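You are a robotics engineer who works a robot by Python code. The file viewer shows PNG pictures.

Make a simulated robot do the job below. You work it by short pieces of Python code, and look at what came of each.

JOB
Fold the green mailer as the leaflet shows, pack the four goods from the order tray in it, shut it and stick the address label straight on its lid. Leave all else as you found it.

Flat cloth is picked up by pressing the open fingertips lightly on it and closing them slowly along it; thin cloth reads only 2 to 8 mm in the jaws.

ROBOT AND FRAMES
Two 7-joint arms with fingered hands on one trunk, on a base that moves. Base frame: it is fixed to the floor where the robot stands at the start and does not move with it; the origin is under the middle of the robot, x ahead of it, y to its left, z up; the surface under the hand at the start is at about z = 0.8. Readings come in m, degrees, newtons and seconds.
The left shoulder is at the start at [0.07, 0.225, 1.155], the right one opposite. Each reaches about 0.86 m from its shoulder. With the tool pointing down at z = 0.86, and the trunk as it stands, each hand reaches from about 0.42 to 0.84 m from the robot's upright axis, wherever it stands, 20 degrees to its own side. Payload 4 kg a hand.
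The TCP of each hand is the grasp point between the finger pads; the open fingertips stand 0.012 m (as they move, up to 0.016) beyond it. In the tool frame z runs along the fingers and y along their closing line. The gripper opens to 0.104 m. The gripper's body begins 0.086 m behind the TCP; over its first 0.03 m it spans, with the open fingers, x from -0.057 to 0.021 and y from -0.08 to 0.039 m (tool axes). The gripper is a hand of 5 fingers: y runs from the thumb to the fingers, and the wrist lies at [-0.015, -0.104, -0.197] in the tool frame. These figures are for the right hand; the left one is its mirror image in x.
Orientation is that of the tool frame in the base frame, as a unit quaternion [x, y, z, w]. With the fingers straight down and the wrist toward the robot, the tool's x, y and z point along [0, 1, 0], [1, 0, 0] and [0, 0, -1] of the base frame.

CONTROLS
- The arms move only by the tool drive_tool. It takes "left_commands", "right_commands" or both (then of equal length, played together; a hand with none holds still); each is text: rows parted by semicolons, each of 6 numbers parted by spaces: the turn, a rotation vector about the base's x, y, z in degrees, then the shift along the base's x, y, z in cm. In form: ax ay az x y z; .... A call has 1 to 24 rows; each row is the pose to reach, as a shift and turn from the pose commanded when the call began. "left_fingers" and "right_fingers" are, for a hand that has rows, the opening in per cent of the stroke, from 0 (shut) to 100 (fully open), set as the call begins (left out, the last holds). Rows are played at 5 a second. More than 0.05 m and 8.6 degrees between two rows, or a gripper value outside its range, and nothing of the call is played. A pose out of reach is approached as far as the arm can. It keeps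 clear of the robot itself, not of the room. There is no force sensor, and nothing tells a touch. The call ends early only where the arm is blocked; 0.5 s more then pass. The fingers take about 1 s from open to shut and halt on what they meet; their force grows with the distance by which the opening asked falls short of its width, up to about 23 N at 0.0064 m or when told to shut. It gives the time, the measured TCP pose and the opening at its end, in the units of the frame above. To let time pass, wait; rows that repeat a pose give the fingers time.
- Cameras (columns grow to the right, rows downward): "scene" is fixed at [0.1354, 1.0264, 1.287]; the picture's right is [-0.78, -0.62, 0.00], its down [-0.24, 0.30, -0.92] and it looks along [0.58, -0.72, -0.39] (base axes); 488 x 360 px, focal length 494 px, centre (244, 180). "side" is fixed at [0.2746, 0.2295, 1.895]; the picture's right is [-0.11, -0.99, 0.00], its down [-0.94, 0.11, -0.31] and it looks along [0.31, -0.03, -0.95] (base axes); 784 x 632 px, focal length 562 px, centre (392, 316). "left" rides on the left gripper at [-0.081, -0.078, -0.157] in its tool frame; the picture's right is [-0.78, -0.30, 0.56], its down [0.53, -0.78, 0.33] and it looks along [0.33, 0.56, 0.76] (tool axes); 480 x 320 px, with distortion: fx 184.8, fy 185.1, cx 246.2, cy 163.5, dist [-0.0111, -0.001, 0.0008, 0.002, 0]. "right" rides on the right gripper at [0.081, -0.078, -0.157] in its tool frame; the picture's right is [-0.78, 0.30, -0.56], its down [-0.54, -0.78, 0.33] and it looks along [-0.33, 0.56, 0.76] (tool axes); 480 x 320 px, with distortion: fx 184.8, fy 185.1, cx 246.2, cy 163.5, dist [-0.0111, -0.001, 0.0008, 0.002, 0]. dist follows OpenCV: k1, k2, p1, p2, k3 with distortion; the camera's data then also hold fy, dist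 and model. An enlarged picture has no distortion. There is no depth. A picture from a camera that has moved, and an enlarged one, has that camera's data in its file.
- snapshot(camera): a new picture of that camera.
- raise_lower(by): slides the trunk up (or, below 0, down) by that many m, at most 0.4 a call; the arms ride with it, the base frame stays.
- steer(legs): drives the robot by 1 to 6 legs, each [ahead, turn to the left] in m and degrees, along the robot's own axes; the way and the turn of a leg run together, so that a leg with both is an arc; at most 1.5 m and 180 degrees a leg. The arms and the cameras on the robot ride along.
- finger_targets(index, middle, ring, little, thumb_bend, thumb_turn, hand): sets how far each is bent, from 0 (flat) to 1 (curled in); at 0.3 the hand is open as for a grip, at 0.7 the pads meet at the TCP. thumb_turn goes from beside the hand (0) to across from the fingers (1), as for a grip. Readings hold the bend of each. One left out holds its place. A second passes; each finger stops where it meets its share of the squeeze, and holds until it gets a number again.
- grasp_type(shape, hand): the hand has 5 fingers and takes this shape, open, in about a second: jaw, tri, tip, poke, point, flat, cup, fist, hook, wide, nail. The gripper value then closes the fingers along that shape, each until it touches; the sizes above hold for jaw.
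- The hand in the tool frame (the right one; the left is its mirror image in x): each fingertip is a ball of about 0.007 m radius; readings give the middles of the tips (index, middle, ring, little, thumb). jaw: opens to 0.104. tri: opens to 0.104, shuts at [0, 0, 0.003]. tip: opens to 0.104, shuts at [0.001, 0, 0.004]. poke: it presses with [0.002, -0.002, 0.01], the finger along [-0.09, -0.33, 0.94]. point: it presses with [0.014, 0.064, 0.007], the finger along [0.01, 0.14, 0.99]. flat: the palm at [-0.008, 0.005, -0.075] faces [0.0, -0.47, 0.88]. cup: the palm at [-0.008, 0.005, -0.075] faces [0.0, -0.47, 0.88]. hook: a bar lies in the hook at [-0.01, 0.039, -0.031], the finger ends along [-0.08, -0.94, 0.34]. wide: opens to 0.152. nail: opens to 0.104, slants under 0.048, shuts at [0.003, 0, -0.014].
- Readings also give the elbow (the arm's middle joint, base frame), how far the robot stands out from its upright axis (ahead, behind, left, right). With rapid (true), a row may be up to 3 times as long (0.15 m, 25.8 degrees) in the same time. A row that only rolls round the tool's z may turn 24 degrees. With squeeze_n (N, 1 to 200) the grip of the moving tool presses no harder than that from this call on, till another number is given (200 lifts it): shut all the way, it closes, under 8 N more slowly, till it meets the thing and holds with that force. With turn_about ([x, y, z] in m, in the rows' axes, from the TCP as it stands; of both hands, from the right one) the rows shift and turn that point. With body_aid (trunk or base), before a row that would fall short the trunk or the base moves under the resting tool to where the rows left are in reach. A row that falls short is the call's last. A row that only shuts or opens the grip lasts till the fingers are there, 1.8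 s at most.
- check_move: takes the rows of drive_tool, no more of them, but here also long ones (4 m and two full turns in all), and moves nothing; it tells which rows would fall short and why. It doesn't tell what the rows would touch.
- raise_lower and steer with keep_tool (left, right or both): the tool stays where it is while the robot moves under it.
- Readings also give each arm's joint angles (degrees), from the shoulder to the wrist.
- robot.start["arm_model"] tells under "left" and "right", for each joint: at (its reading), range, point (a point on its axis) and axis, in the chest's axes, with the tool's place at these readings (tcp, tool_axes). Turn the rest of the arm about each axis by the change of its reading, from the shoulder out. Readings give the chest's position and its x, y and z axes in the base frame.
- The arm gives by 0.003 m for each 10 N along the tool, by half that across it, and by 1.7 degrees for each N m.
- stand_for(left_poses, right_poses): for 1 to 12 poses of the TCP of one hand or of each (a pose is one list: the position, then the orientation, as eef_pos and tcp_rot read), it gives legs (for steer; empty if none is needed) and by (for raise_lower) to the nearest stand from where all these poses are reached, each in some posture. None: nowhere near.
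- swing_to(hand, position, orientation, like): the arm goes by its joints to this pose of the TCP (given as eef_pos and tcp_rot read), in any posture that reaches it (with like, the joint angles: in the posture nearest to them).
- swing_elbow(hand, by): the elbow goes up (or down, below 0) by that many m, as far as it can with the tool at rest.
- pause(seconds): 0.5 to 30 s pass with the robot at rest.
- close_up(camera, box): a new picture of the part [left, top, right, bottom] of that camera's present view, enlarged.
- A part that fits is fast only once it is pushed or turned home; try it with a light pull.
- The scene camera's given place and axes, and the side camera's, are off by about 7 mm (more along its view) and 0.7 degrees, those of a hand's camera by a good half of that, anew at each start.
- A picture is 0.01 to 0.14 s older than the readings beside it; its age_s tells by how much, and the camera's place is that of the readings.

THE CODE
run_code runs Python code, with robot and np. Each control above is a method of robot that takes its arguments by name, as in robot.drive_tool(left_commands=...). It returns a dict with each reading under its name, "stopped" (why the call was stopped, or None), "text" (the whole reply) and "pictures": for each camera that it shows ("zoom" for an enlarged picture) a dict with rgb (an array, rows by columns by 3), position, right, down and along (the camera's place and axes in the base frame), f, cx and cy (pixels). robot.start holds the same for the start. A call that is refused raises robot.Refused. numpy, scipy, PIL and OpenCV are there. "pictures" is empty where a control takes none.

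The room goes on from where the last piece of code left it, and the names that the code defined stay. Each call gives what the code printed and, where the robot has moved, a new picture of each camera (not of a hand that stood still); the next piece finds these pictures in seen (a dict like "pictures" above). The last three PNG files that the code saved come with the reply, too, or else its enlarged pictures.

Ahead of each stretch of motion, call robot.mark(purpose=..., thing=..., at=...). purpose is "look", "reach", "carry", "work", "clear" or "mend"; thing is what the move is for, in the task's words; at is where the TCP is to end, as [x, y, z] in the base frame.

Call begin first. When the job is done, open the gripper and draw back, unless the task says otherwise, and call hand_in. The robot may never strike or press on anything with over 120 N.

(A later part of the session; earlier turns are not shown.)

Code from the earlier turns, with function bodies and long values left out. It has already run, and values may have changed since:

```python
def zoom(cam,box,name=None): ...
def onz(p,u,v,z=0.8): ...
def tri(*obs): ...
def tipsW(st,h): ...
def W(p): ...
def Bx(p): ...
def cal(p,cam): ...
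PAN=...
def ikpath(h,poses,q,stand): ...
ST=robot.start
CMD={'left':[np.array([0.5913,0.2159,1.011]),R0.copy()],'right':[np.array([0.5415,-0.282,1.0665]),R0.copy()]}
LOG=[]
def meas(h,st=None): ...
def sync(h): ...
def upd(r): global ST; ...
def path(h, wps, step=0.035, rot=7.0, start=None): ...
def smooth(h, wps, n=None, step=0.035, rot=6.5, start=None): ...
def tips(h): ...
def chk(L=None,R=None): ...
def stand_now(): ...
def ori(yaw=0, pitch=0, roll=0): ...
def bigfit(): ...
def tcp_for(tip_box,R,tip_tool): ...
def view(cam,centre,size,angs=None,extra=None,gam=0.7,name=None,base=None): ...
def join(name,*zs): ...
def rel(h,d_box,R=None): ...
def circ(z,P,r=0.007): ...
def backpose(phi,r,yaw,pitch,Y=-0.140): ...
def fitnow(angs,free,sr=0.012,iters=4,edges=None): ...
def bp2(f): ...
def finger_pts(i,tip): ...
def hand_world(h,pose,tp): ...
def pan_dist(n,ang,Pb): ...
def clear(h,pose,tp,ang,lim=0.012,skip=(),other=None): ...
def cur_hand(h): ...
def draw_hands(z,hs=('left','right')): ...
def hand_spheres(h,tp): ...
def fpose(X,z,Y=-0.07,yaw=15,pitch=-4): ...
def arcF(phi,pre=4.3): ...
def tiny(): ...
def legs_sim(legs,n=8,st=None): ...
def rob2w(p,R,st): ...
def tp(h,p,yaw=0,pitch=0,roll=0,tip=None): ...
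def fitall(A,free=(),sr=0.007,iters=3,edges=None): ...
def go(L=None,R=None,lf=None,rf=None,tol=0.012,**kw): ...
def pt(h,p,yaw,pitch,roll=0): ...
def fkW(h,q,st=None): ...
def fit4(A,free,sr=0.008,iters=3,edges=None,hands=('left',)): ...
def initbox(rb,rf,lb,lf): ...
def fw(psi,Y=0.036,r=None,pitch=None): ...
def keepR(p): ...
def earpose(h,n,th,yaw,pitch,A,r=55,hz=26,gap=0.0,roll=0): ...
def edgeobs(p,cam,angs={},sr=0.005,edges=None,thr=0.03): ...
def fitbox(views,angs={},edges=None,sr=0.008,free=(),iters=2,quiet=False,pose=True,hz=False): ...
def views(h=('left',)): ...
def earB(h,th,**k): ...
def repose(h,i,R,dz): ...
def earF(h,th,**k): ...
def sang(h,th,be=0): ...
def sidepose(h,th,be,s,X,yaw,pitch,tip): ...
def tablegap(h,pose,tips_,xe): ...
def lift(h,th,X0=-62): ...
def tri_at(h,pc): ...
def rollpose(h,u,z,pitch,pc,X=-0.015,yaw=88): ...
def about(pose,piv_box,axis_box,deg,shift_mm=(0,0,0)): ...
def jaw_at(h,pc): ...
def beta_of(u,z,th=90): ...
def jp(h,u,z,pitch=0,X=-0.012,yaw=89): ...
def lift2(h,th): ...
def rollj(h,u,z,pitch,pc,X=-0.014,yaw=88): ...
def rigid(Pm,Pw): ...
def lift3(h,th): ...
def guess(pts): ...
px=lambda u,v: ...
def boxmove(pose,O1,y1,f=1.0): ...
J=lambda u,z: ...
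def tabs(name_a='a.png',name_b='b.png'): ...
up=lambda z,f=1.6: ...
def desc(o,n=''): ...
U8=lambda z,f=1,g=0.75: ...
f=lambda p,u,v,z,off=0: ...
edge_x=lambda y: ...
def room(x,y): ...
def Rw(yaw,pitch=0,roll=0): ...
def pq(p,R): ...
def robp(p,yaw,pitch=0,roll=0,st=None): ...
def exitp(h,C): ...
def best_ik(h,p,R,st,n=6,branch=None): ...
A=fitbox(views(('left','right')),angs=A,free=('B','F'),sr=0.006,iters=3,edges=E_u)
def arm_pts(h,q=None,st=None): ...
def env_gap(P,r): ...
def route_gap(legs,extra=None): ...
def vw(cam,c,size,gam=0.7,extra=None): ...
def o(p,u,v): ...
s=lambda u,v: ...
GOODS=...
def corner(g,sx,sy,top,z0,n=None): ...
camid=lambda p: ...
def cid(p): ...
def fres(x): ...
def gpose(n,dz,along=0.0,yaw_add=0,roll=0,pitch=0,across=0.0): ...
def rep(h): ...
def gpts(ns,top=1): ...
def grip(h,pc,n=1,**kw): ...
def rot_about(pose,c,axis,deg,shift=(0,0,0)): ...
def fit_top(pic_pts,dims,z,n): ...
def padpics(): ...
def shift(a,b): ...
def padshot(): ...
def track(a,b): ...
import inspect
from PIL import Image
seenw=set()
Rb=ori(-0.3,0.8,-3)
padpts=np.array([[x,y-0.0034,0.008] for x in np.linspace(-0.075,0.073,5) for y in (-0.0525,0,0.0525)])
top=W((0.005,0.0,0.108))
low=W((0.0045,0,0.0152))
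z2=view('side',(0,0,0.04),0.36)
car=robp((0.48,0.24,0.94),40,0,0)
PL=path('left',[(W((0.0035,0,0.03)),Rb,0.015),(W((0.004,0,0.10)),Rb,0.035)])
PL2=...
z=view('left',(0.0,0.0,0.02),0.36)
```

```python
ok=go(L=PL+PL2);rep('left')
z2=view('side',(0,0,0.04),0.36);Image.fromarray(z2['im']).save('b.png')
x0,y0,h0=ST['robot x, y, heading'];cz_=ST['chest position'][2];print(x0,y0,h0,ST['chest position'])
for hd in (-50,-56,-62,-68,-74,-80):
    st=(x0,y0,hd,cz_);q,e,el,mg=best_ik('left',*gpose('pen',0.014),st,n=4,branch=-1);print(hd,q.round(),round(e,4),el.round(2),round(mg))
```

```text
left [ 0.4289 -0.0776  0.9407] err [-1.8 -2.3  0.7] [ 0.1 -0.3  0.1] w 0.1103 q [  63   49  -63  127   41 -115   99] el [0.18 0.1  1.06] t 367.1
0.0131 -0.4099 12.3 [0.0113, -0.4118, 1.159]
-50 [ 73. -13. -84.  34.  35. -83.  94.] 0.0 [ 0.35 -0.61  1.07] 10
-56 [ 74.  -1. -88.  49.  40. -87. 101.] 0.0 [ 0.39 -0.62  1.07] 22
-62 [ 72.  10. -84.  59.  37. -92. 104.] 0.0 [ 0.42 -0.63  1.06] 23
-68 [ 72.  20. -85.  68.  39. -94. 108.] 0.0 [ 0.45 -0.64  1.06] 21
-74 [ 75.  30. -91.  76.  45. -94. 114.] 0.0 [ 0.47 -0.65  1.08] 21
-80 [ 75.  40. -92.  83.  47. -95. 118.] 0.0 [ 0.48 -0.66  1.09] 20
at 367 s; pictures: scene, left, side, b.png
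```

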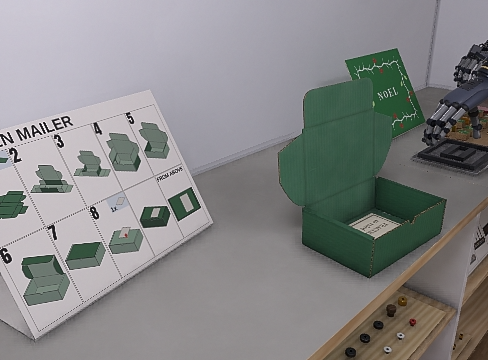

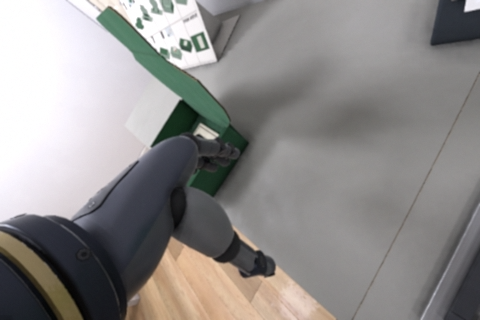

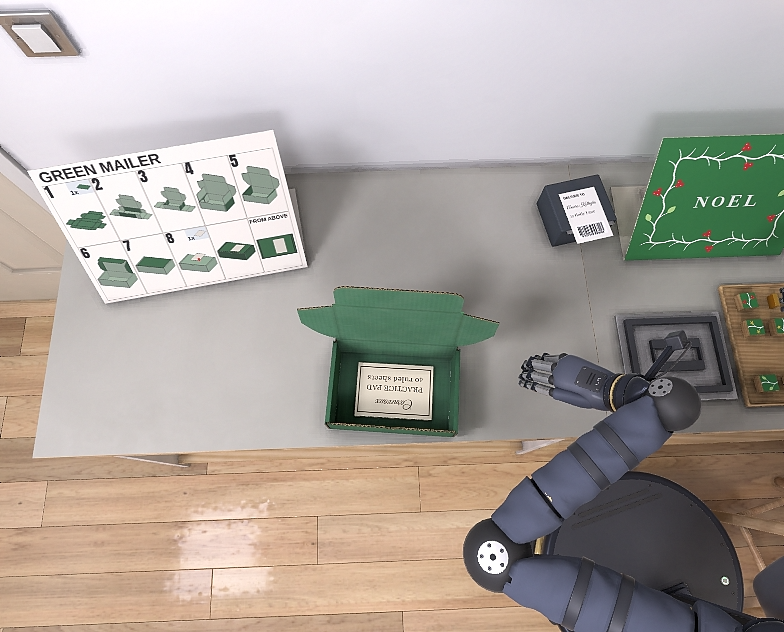

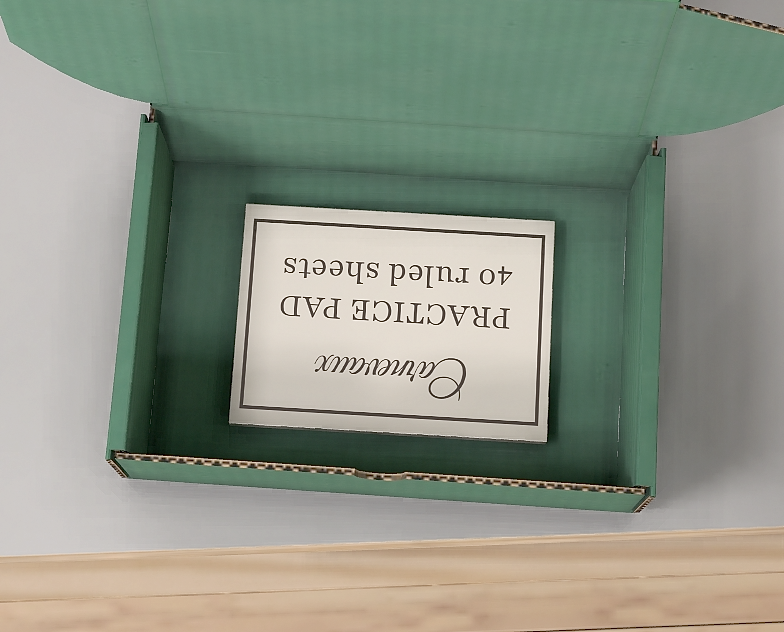

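```python
route_gap([[0,-80]])
robot.mark(purpose="reach",thing="pen box",at=[0.428,-0.951,0.82])
r=upd(robot.steer(legs=[[0,-80]]))
sync('left');sync('right')
print(ST['robot x, y, heading'],room(*ST['robot x, y, heading'][:2]));rep('left');rep('right')
G=gpts(['pen','red','blue','tray'])
za=vw('left',(0.5,-0.95,0.81),0.42,extra=G);zb=vw('right',(0.5,-0.95,0.81),0.42,extra=G)
Image.fromarray(up(za,2)).save('a.png');Image.fromarray(up(zb,2)).save('b.png')
```

```text
{'l:mailer': 0.071, 'l:things': 0.088, 'l:noel': 0.075, 'l:wall': 0.337, 'r:mailer': 0.495, 'r:things': 0.089, 'r:noel': 0.143, 'r:wall': 0.121} base room [0.312 0.314] end [  0.013  -0.41  -67.7  ]
[0.0112, -0.4158, -68.2] (0.314, 0.309)
left [ 0.411  -0.7695  0.9398] err [0. 0. 0.] [0. 0. 0.] w 0.1103 q [  62   49  -63  127   41 -115   98] el [ 0.55 -0.5   1.06] t 371.2
right [ 0.0006 -0.9225  0.9601] err [0. 0. 0.] [0. 0. 0.] w 0.0466 q [  94   77 -110  112  -25   33   98] el [-0.43 -0.76  1.16] t 371.2
at 371 s; pictures: scene, right, left, side, a.png, b.png
```

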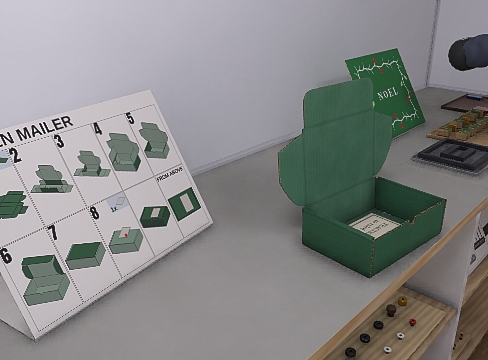

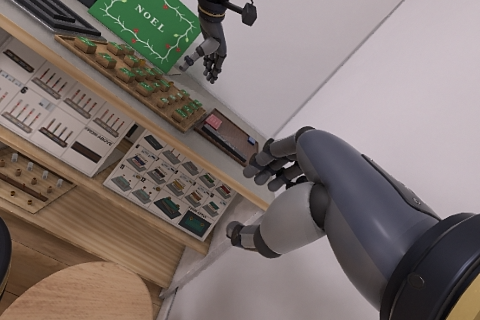

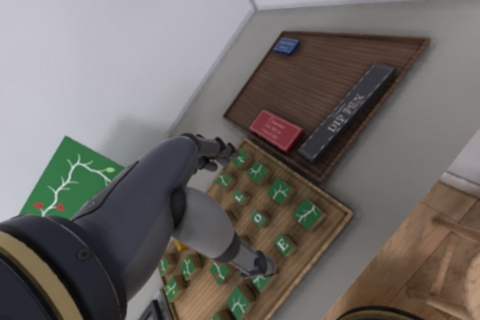

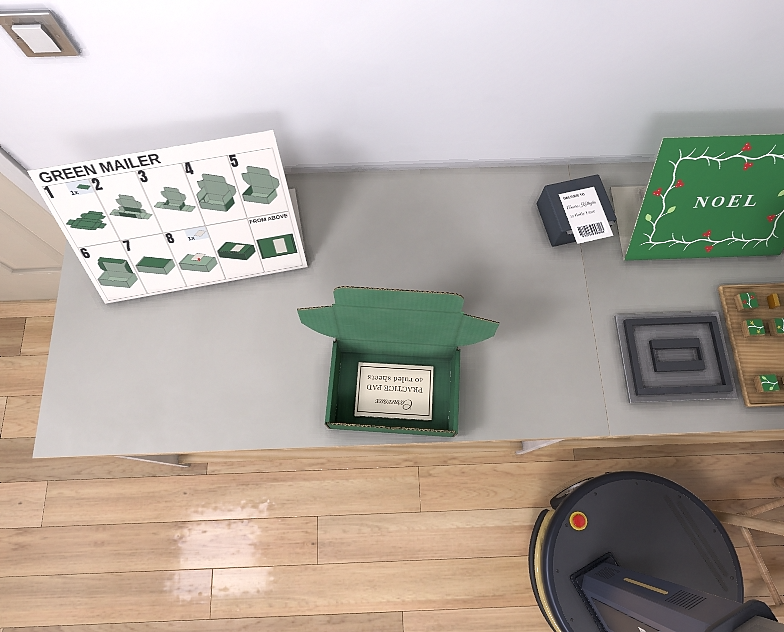

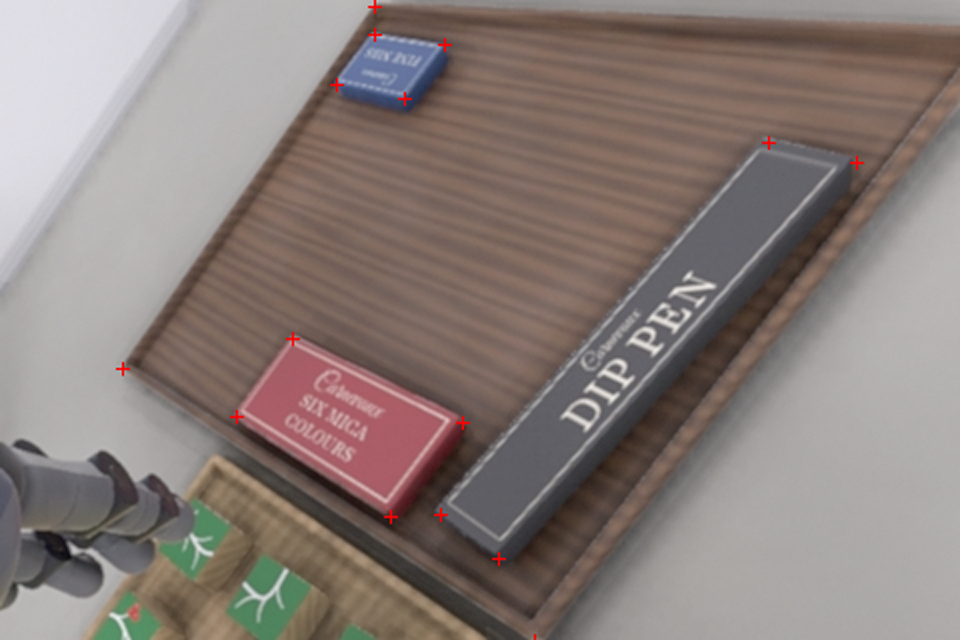

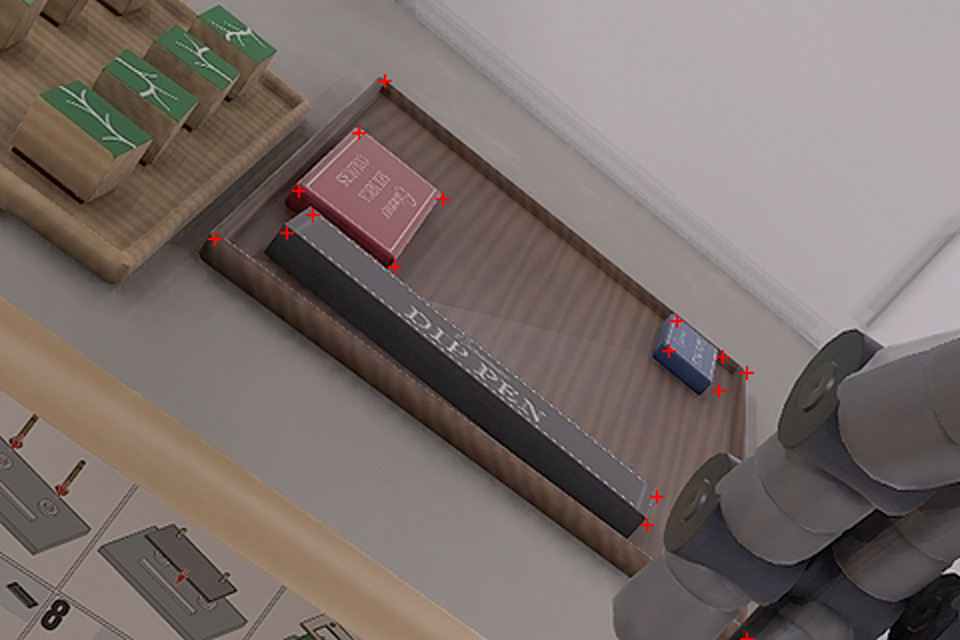

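```python
PENV=[cal(za,'left') if False else za,zb]
pre=gpose('pen',0.05,along=-0.002)
PL=smooth('left',[(np.array([0.425,-0.93,0.93]),Rw(-12)),pre],step=0.04)
chk(L=PL)
robot.mark(purpose="reach",thing="pen box",at=list(gpose('pen',0.013)[0]))
upd(robot.grasp_type(shape='tri',hand='left'))
ok=go(L=PL,lf=42,squeeze_n=10);rep('left');print(ST['left_fingertips'])
G=gpts(['pen','red','blue','tray'])
zc=vw('left',(0.44,-0.96,0.815),0.3,extra=G);zd=vw('right',(0.43,-0.95,0.83),0.25,extra=np.vstack([G,tipsW(ST,'left')]))
Image.fromarray(up(zc,2)).save('a.png');Image.fromarray(up(zd,2)).save('b.png')
```

```text
every row is in reach
left fingertips at the last pose, as now bent (base frame): [[0.487, -0.969, 0.856], [0.49, -0.952, 0.855], [0.493, -0.935, 0.858], [0.493, -0.92, 0.879], [0.366, -0.943, 0.857]]
left [ 0.4288 -0.9547  0.8607] err [ 1.6 -2.7  4.2] [-0.2 -0.1  0.1] w 0.0439 q [ 74  21 -81  71  40 -99 106] el [ 0.45 -0.64  1.07] t 374.1
[[-0.0094, 0.0284, 0.0035], [0.0085, 0.0296, 0.0039], [0.0253, -0.007, -0.0543], [0.0372, -0.0078, -0.061], [0.0, -0.0299, 0.0032]]
at 374 s; pictures: scene, left, side, a.png, b.png
```

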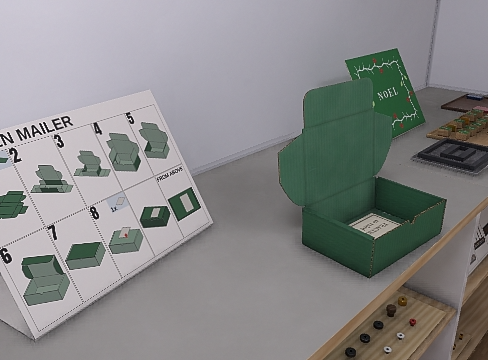

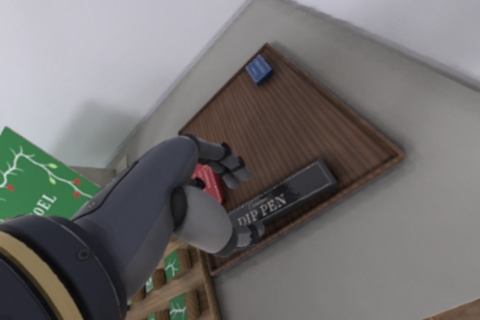

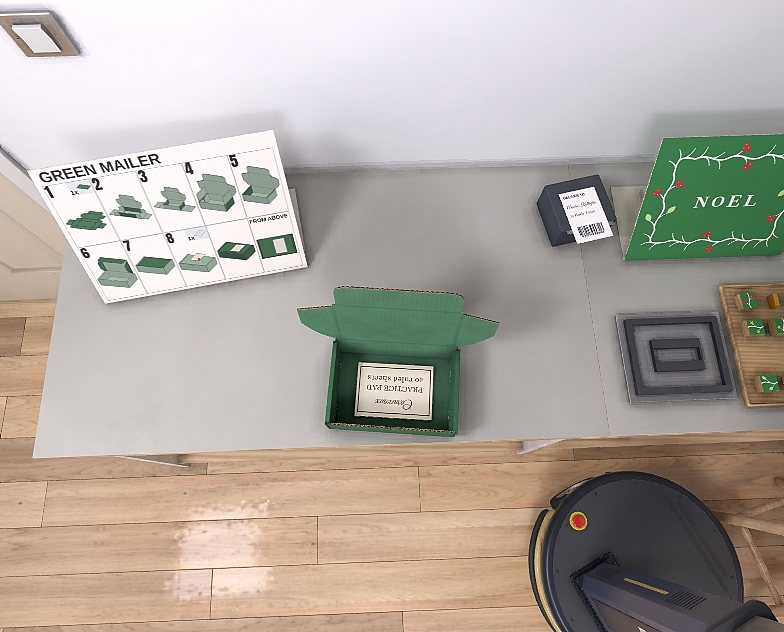

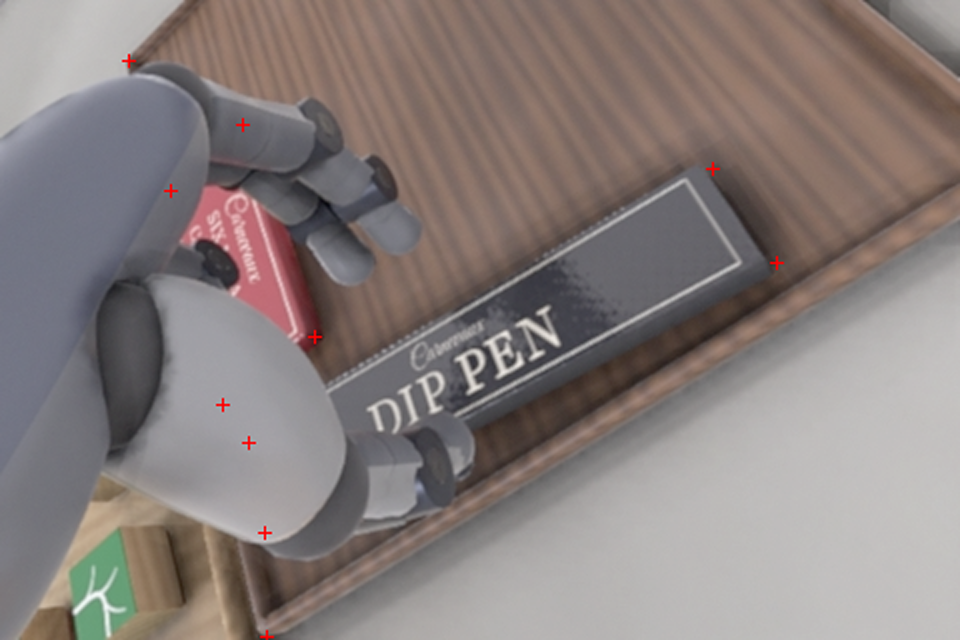

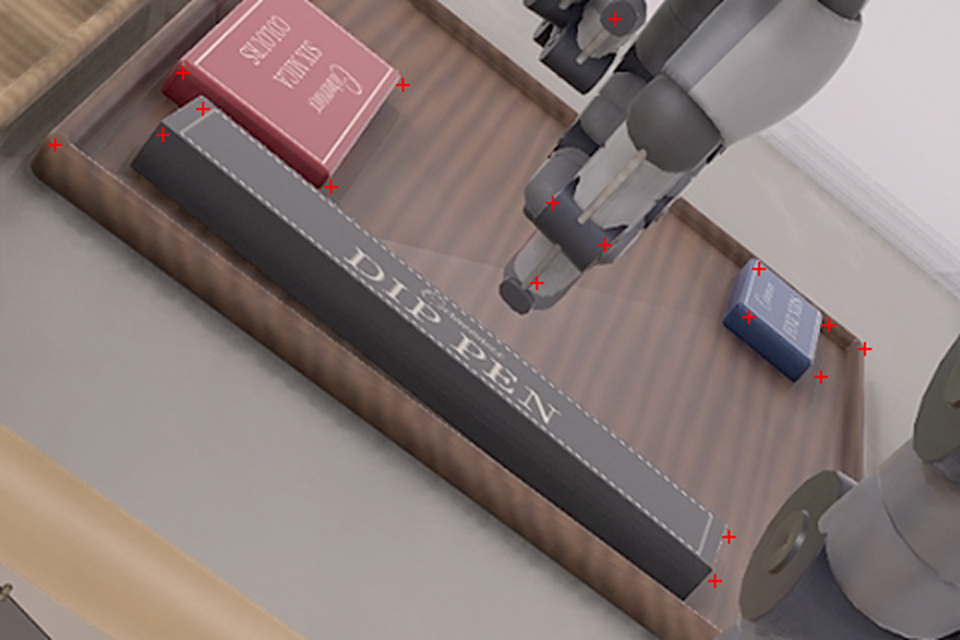

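```python
r=robot.snapshot(camera='left');print([k for k in r if k!='pictures'][:40])
if 'left_eef_pos' in r: upd(r);rep('left');print(ST['chest position'])
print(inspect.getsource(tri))
h2=lambda z,u,v:(z,u/2,v/2)
for obs in ([h2(za,766,136),h2(zc,698,166)],[h2(za,855,158),h2(zc,768,260)]):
    print(tri(obs))
for zt in (0.8205,0.8235):
  P=np.array([onz(*h2(za,*q),zt) for q in [(766,136),(855,158),(497,555),(441,509)]]+[onz(*h2(zc,*q),zt) for q in [(698,166),(768,260),(328,384)]]);print(P.round(4))
print(gpts(['pen']).round(4))
```

```text
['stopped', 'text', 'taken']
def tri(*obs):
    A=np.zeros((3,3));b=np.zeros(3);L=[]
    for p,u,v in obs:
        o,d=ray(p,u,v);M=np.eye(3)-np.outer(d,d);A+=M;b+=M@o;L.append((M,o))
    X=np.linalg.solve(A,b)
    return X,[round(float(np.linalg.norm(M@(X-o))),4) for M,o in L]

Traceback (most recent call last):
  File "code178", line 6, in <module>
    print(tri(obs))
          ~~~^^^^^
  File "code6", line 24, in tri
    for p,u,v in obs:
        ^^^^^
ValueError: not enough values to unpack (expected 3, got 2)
at 374 s; pictures: none, as the robot has not moved
```

```python
for obs in ([h2(za,766,136),h2(zc,698,166)],[h2(za,855,158),h2(zc,768,260)]):
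    print(tri(*obs))
for zt in (0.8205,0.8235):
  P=np.array([onz(*h2(za,*q),zt) for q in [(766,136),(855,158),(497,555),(441,509)]]+[onz(*h2(zc,*q),zt) for q in [(698,166),(768,260),(328,384)]]);print(P.round(4))
print(gpts(['pen']).round(4));print(ST['chest position'],LOG[-3]['chest position'])
print(robot.check_move(left_commands='0 0 0 0 0 0')['text']);print(tipsW(ST,'left').round(4))
```

```text
(array([ 0.4279, -1.0385,  0.827 ]), [0.0002, 0.0002])
(array([ 0.398 , -1.0349,  0.8242]), [0.0003, 0.0003])
[[ 0.4305 -1.0438  0.8205]
 [ 0.399  -1.0378  0.8205]
 [ 0.4279 -0.8596  0.8205]
 [ 0.4585 -0.8661  0.8205]
 [ 0.4311 -1.039   0.8205]
 [ 0.3995 -1.0351  0.8205]
 [ 0.454  -0.9035  0.8205]]
[[ 0.4292 -1.0413  0.8235]
 [ 0.3979 -1.0354  0.8235]
 [ 0.4266 -0.8591  0.8235]
 [ 0.4568 -0.8655  0.8235]
 [ 0.4297 -1.0388  0.8235]
 [ 0.3986 -1.0349  0.8235]
 [ 0.4523 -0.9053  0.8235]]
[[ 0.3979 -1.0361  0.8204]
 [ 0.427  -0.859   0.8204]
 [ 0.4281 -1.0411  0.8204]
 [ 0.4572 -0.864   0.8204]]
[0.0113, -0.4121, 1.1589] [0.011, -0.4116, 1.1589]
every row is in reach
left fingertips at the last pose, as now bent (base frame): [[0.454, -0.966, 0.853], [0.457, -0.949, 0.853], [0.424, -0.927, 0.912], [0.425, -0.915, 0.918], [0.397, -0.948, 0.854]]
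[[ 0.4553 -0.9686  0.8573]
 [ 0.4594 -0.9511  0.8569]
 [ 0.4258 -0.9284  0.9149]
 [ 0.4269 -0.9165  0.9216]
 [ 0.3993 -0.9499  0.8574]]
at 374 s; pictures: scene, side
```

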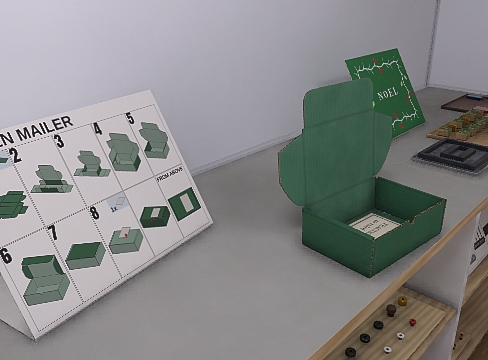

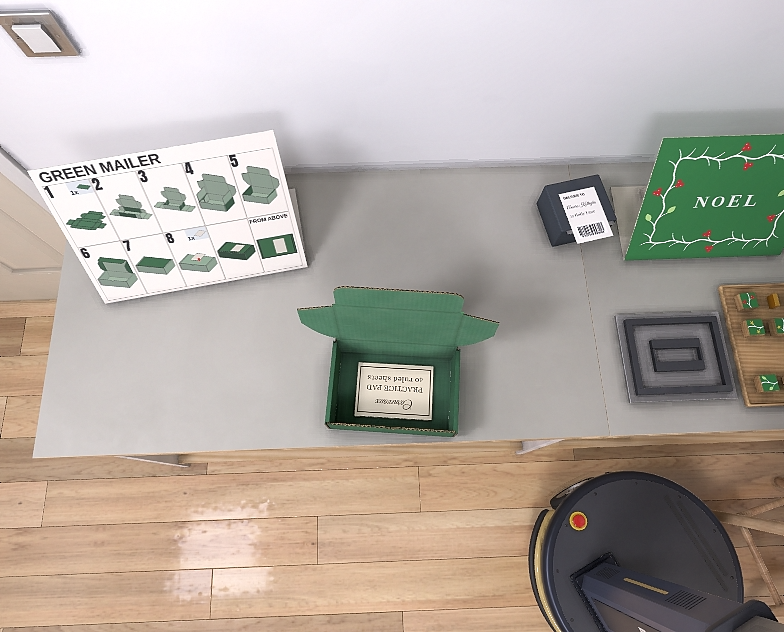

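```python
GOODS['pen'][:]=[0.4277,-0.950,-9.2,0.031,0.178,0.0172]
g=gpose('pen',0.0138,across=0.0022,along=0.0005)
print(g[0])
PL=path('left',[(g[0]+[0,0,0.012],g[1],0.014),(g[0],g[1],0.006)])
ok=go(L=PL);rep('left');print(tipsW(ST,'left').round(4))
G=gpts(['pen'])
zc=vw('left',(0.43,-0.96,0.815),0.2,extra=G);zd=vw('right',(0.42,-0.95,0.82),0.12)
Image.fromarray(up(zc,2)).save('a.png');Image.fromarray(up(zd,2)).save('b.png')
```

```text
[ 0.43   -0.9499  0.8203]
left [ 0.4303 -0.9499  0.8239] err [ 0.3 -0.   3.6] [-0.4 -0.  -0. ] w 0.0438 q [ 71  21 -83  70  38 -95 108] el [ 0.45 -0.64  1.06] t 375.2
[[ 0.4568 -0.9638  0.8205]
 [ 0.4609 -0.9463  0.82  ]
 [ 0.4274 -0.9234  0.878 ]
 [ 0.4285 -0.9115  0.8846]
 [ 0.4008 -0.9451  0.8206]]
at 375 s; pictures: scene, left, side, a.png, b.png
```

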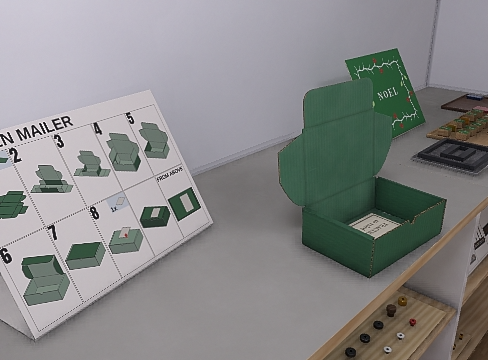

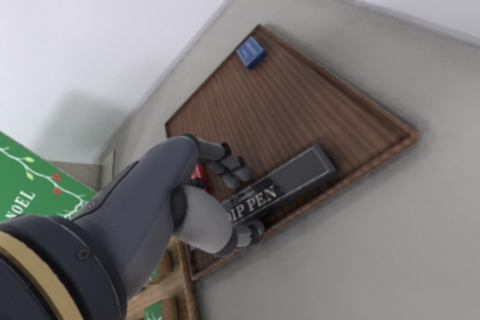

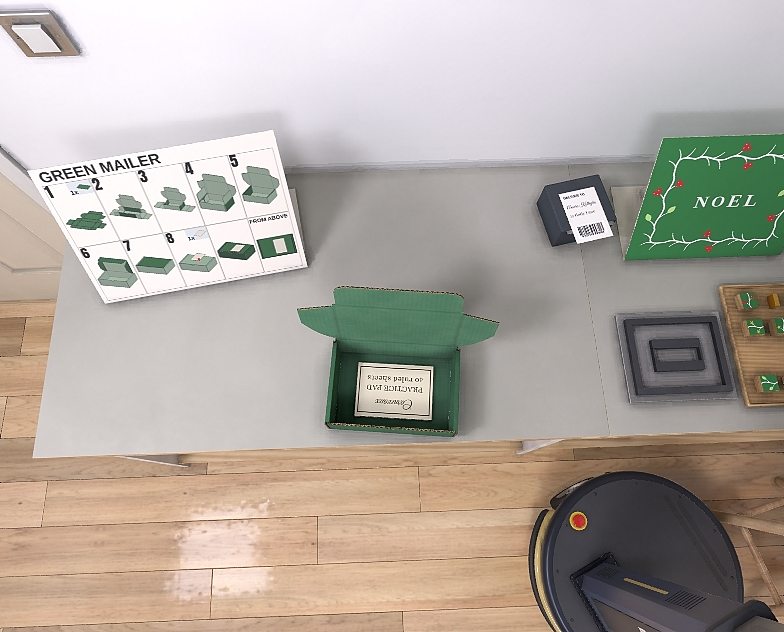

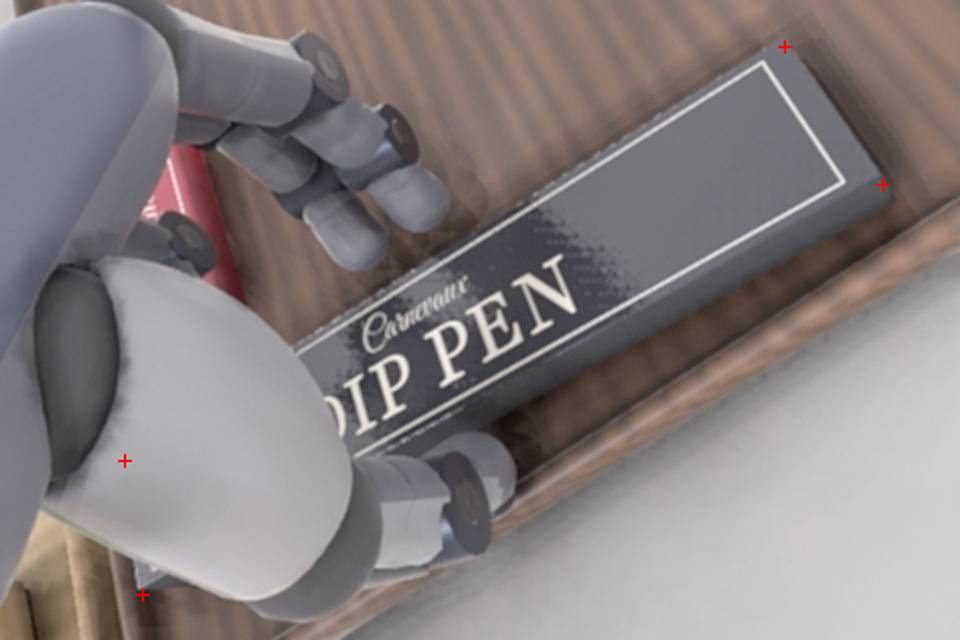

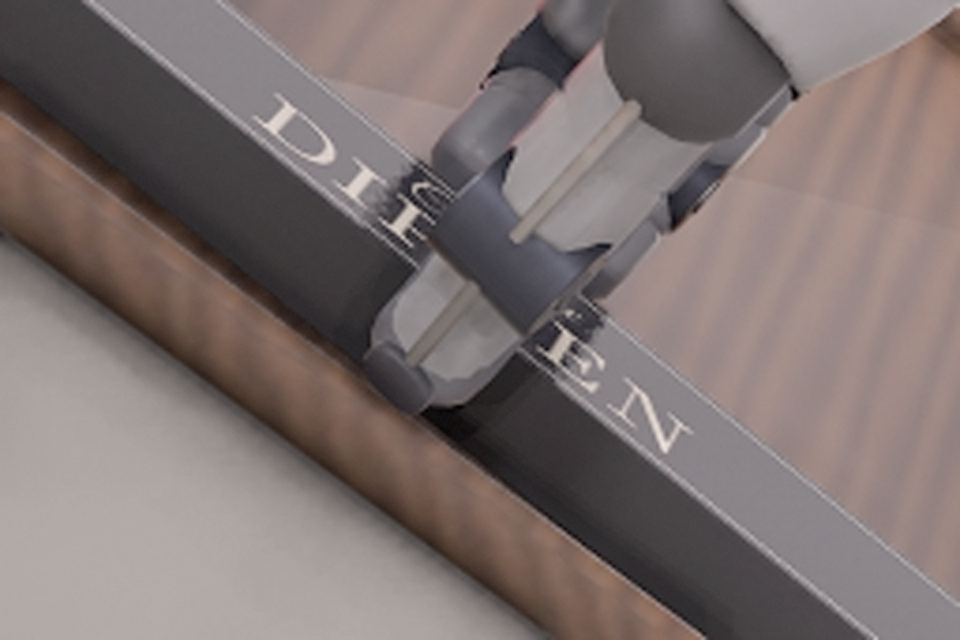

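```python
g2=(g[0]+[-0.001,0,-0.0045],g[1])
go(L=[g2],lf=37);rep('left');print(tipsW(ST,'left').round(4))
grip('left',0,squeeze_n=10);rep('left');print(tipsW(ST,'left').round(4),ST['left_fingertips'])
zc=vw('left',(0.43,-0.96,0.815),0.2);zd=vw('right',(0.42,-0.95,0.82),0.12)
Image.fromarray(up(zc,2)).save('a.png');Image.fromarray(up(zd,2)).save('b.png')
```

```text
left [ 0.43   -0.9504  0.817 ] err [ 1.  -0.5  1.2] [-0.2  0.  -0. ] w 0.0377 q [ 71  21 -83  69  38 -95 108] el [ 0.45 -0.63  1.06] t 376.0
[[ 0.4533 -0.9627  0.813 ]
 [ 0.4573 -0.9455  0.8132]
 [ 0.4267 -0.9248  0.8724]
 [ 0.4281 -0.9134  0.879 ]
 [ 0.4057 -0.9468  0.8152]]
left [ 0.4283 -0.95    0.8181] err [-0.7 -0.1  2.3] [-0.2 -0.1 -0. ] w 0.0254 q [ 71  21 -83  69  38 -95 108] el [ 0.45 -0.63  1.06] t 376.7
[[ 0.4484 -0.9618  0.8132]
 [ 0.4512 -0.9441  0.8137]
 [ 0.4249 -0.9243  0.8735]
 [ 0.4263 -0.9129  0.88  ]
 [ 0.4067 -0.9468  0.8135]] [[-0.0084, 0.0217, 0.005], [0.0095, 0.0216, 0.0044], [0.0246, -0.0074, -0.0555], [0.036, -0.0078, -0.0621], [-0.0003, -0.0218, 0.0046]]
at 377 s; pictures: scene, left, side, a.png, b.png
```

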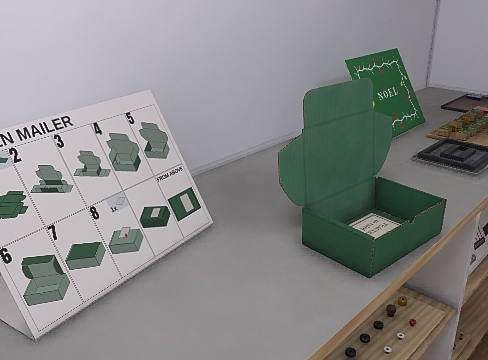

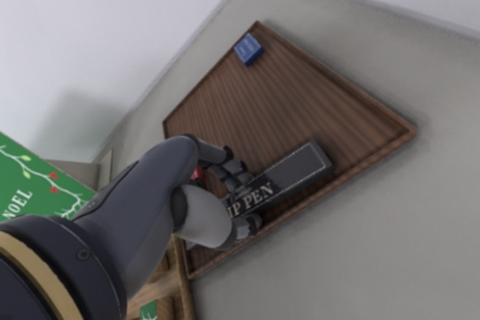

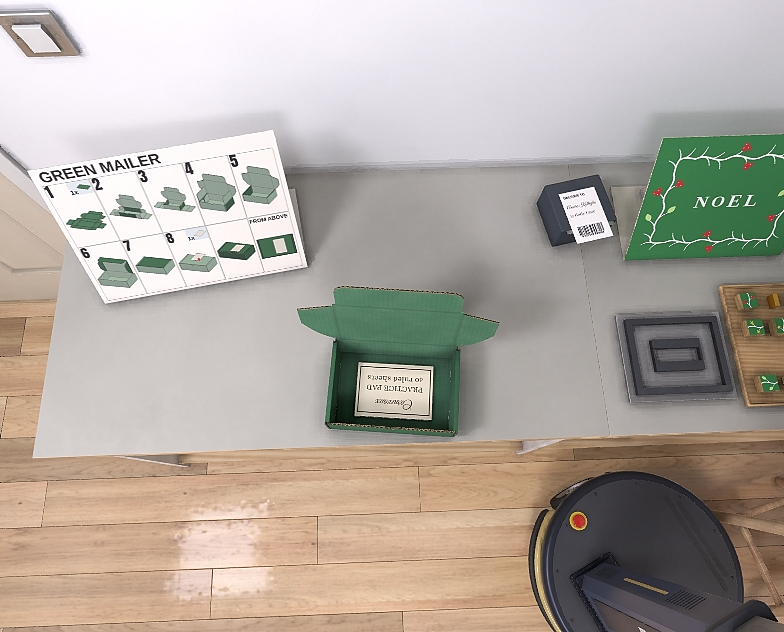

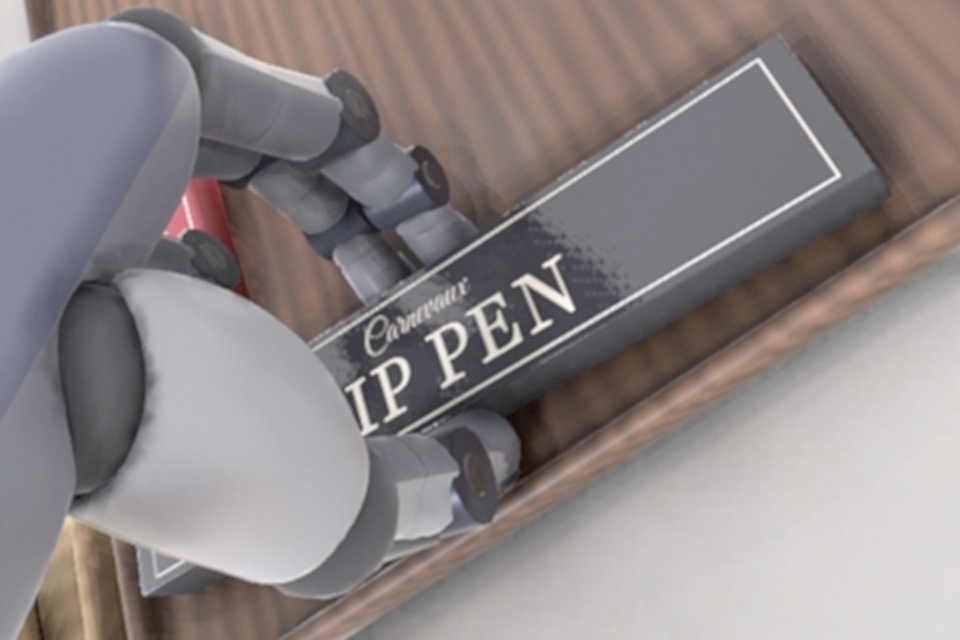

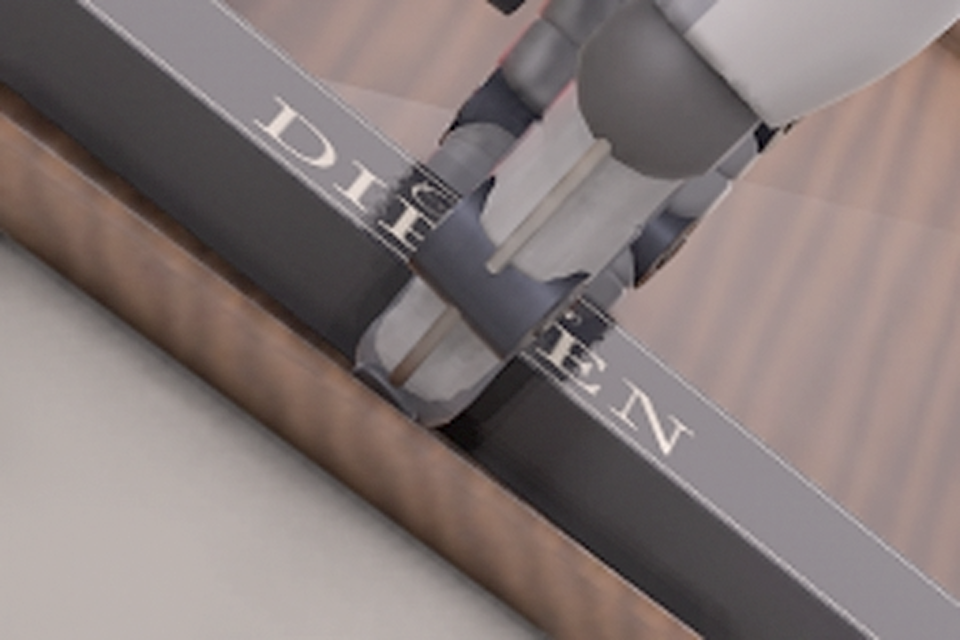

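```python
pa=zoom('left',[180,115,372,295])
p0,R0_=CMD['left']
robot.mark(purpose="carry",thing="pen box",at=list(W((-0.04,0,0.023))))
PL=path('left',[(p0+[0,0,0.012],R0_,0.006),(p0+[0,0,0.045],R0_,0.012)])
ok=go(L=PL);rep('left');print(ST['left_fingertips'])
pb=zoom('left',[180,115,372,295]);zd=vw('right',(0.42,-0.95,0.85),0.25)
Image.fromarray(np.hstack([U8(pa),U8(pb)])).save('a.png');Image.fromarray(up(zd,2)).save('b.png')
```

```text
left [ 0.4282 -0.9507  0.8616] err [-0.8 -0.8  0.8] [-0.2 -0.1 -0. ] w 0.0284 q [  74   22  -81   72   39 -100  106] el [ 0.46 -0.64  1.08] t 379.0
[[-0.0088, 0.0221, 0.0036], [0.0091, 0.0207, 0.0037], [0.0259, -0.0041, -0.0666], [0.0365, -0.0053, -0.07], [0.0005, -0.0201, 0.0022]]
at 379 s; pictures: scene, left, side, a.png, b.png
```

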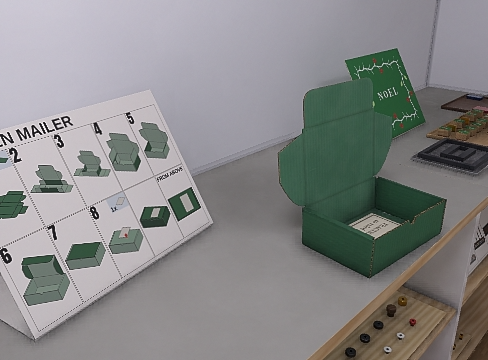

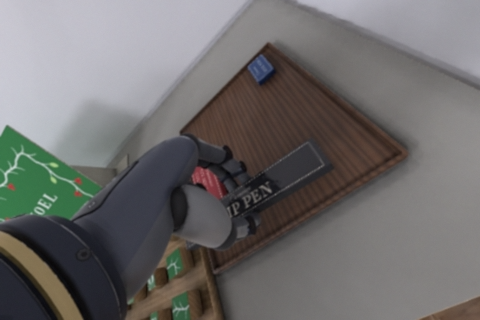

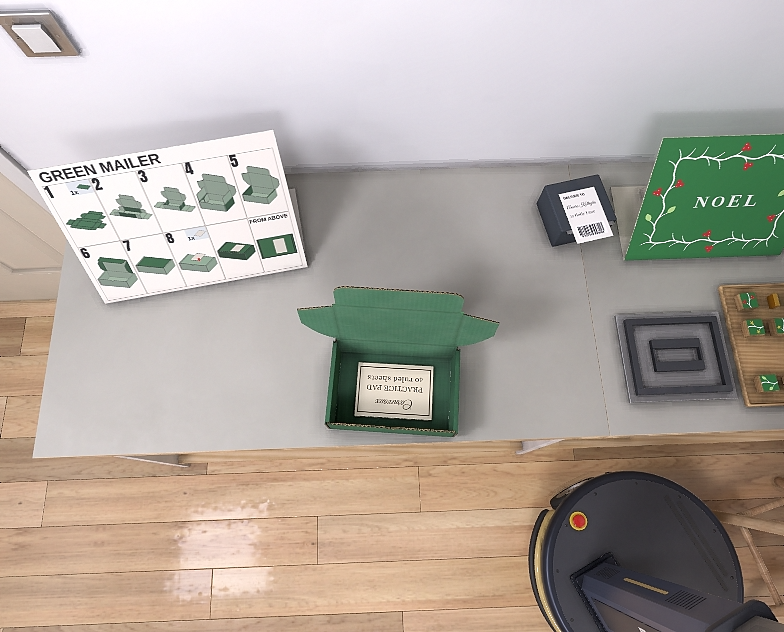

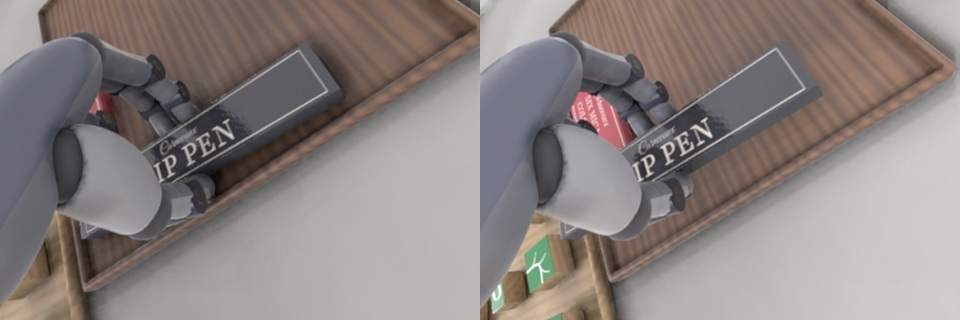

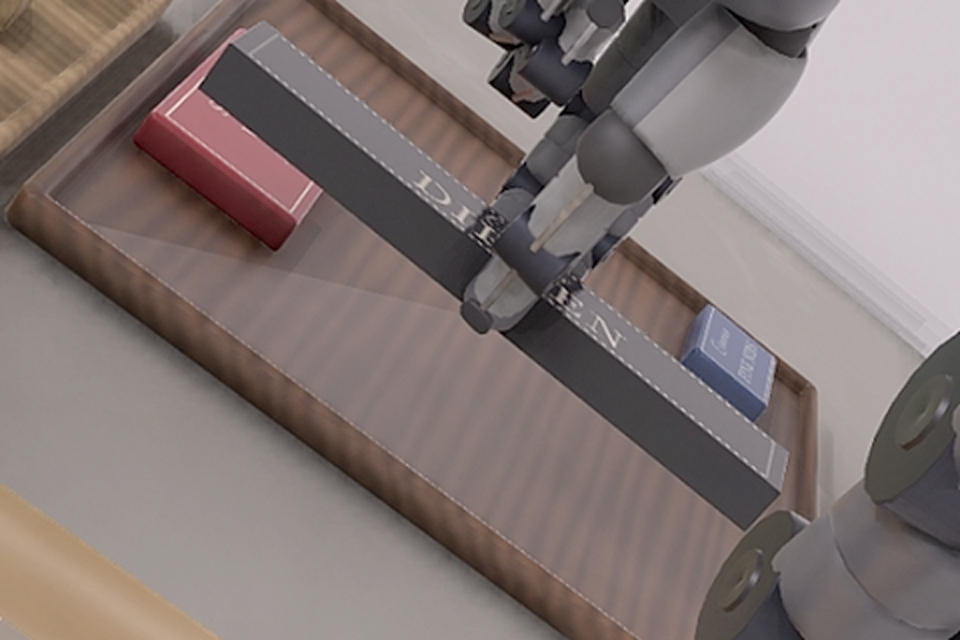

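```python
BLUEV=[vw('left',(0.638,-1.075,0.812),0.16)]
car=robp((0.48,0.24,0.925),30,0,0)
PL=smooth('left',[(CMD['left'][0]+[0,0.01,0.07],Rw(-12)),car],step=0.04)
ok=go(L=PL);rep('left')
REDV=[vw('left',(0.532,-0.884,0.815),0.2)];BLUEV.append(vw('left',(0.638,-1.075,0.812),0.16))
route_gap([[0,80]])
if ok and ST['left_width']>0.02:
    r=upd(robot.steer(legs=[[0,80]]));sync('left');sync('right')
    print(ST['robot x, y, heading'],room(*ST['robot x, y, heading'][:2]));rep('left')
pc_=zoom('left',[180,115,372,295])
Image.fromarray(np.hstack([U8(pb),U8(pc_)])).save('a.png')
zz=vw('side',meas('left')[0],0.3);Image.fromarray(zz['im']).save('b.png')
```

```text
left [ 0.4117 -0.7701  0.9249] err [-1.4 -1.3 -0.1] [-0.3  0.3  0. ] w 0.0286 q [  73   56  -78  128   44 -100   97] el [ 0.56 -0.48  1.11] t 381.5
{'l:mailer': 0.091, 'l:things': 0.069, 'l:noel': 0.099, 'l:wall': 0.354, 'r:mailer': 0.5, 'r:things': 0.09, 'r:noel': 0.144, 'r:wall': 0.12} base room [0.314 0.309] end [ 0.011 -0.416 11.8  ]
[0.0123, -0.4135, 11.8] (0.313, 0.311)
left [ 0.4337 -0.0817  0.926 ] err [0. 0. 0.] [0. 0. 0.] w 0.0275 q [  73   56  -78  128   44 -100   97] el [0.17 0.12 1.1 ] t 385.5
at 385 s; pictures: scene, right, left, side, a.png, b.png
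```

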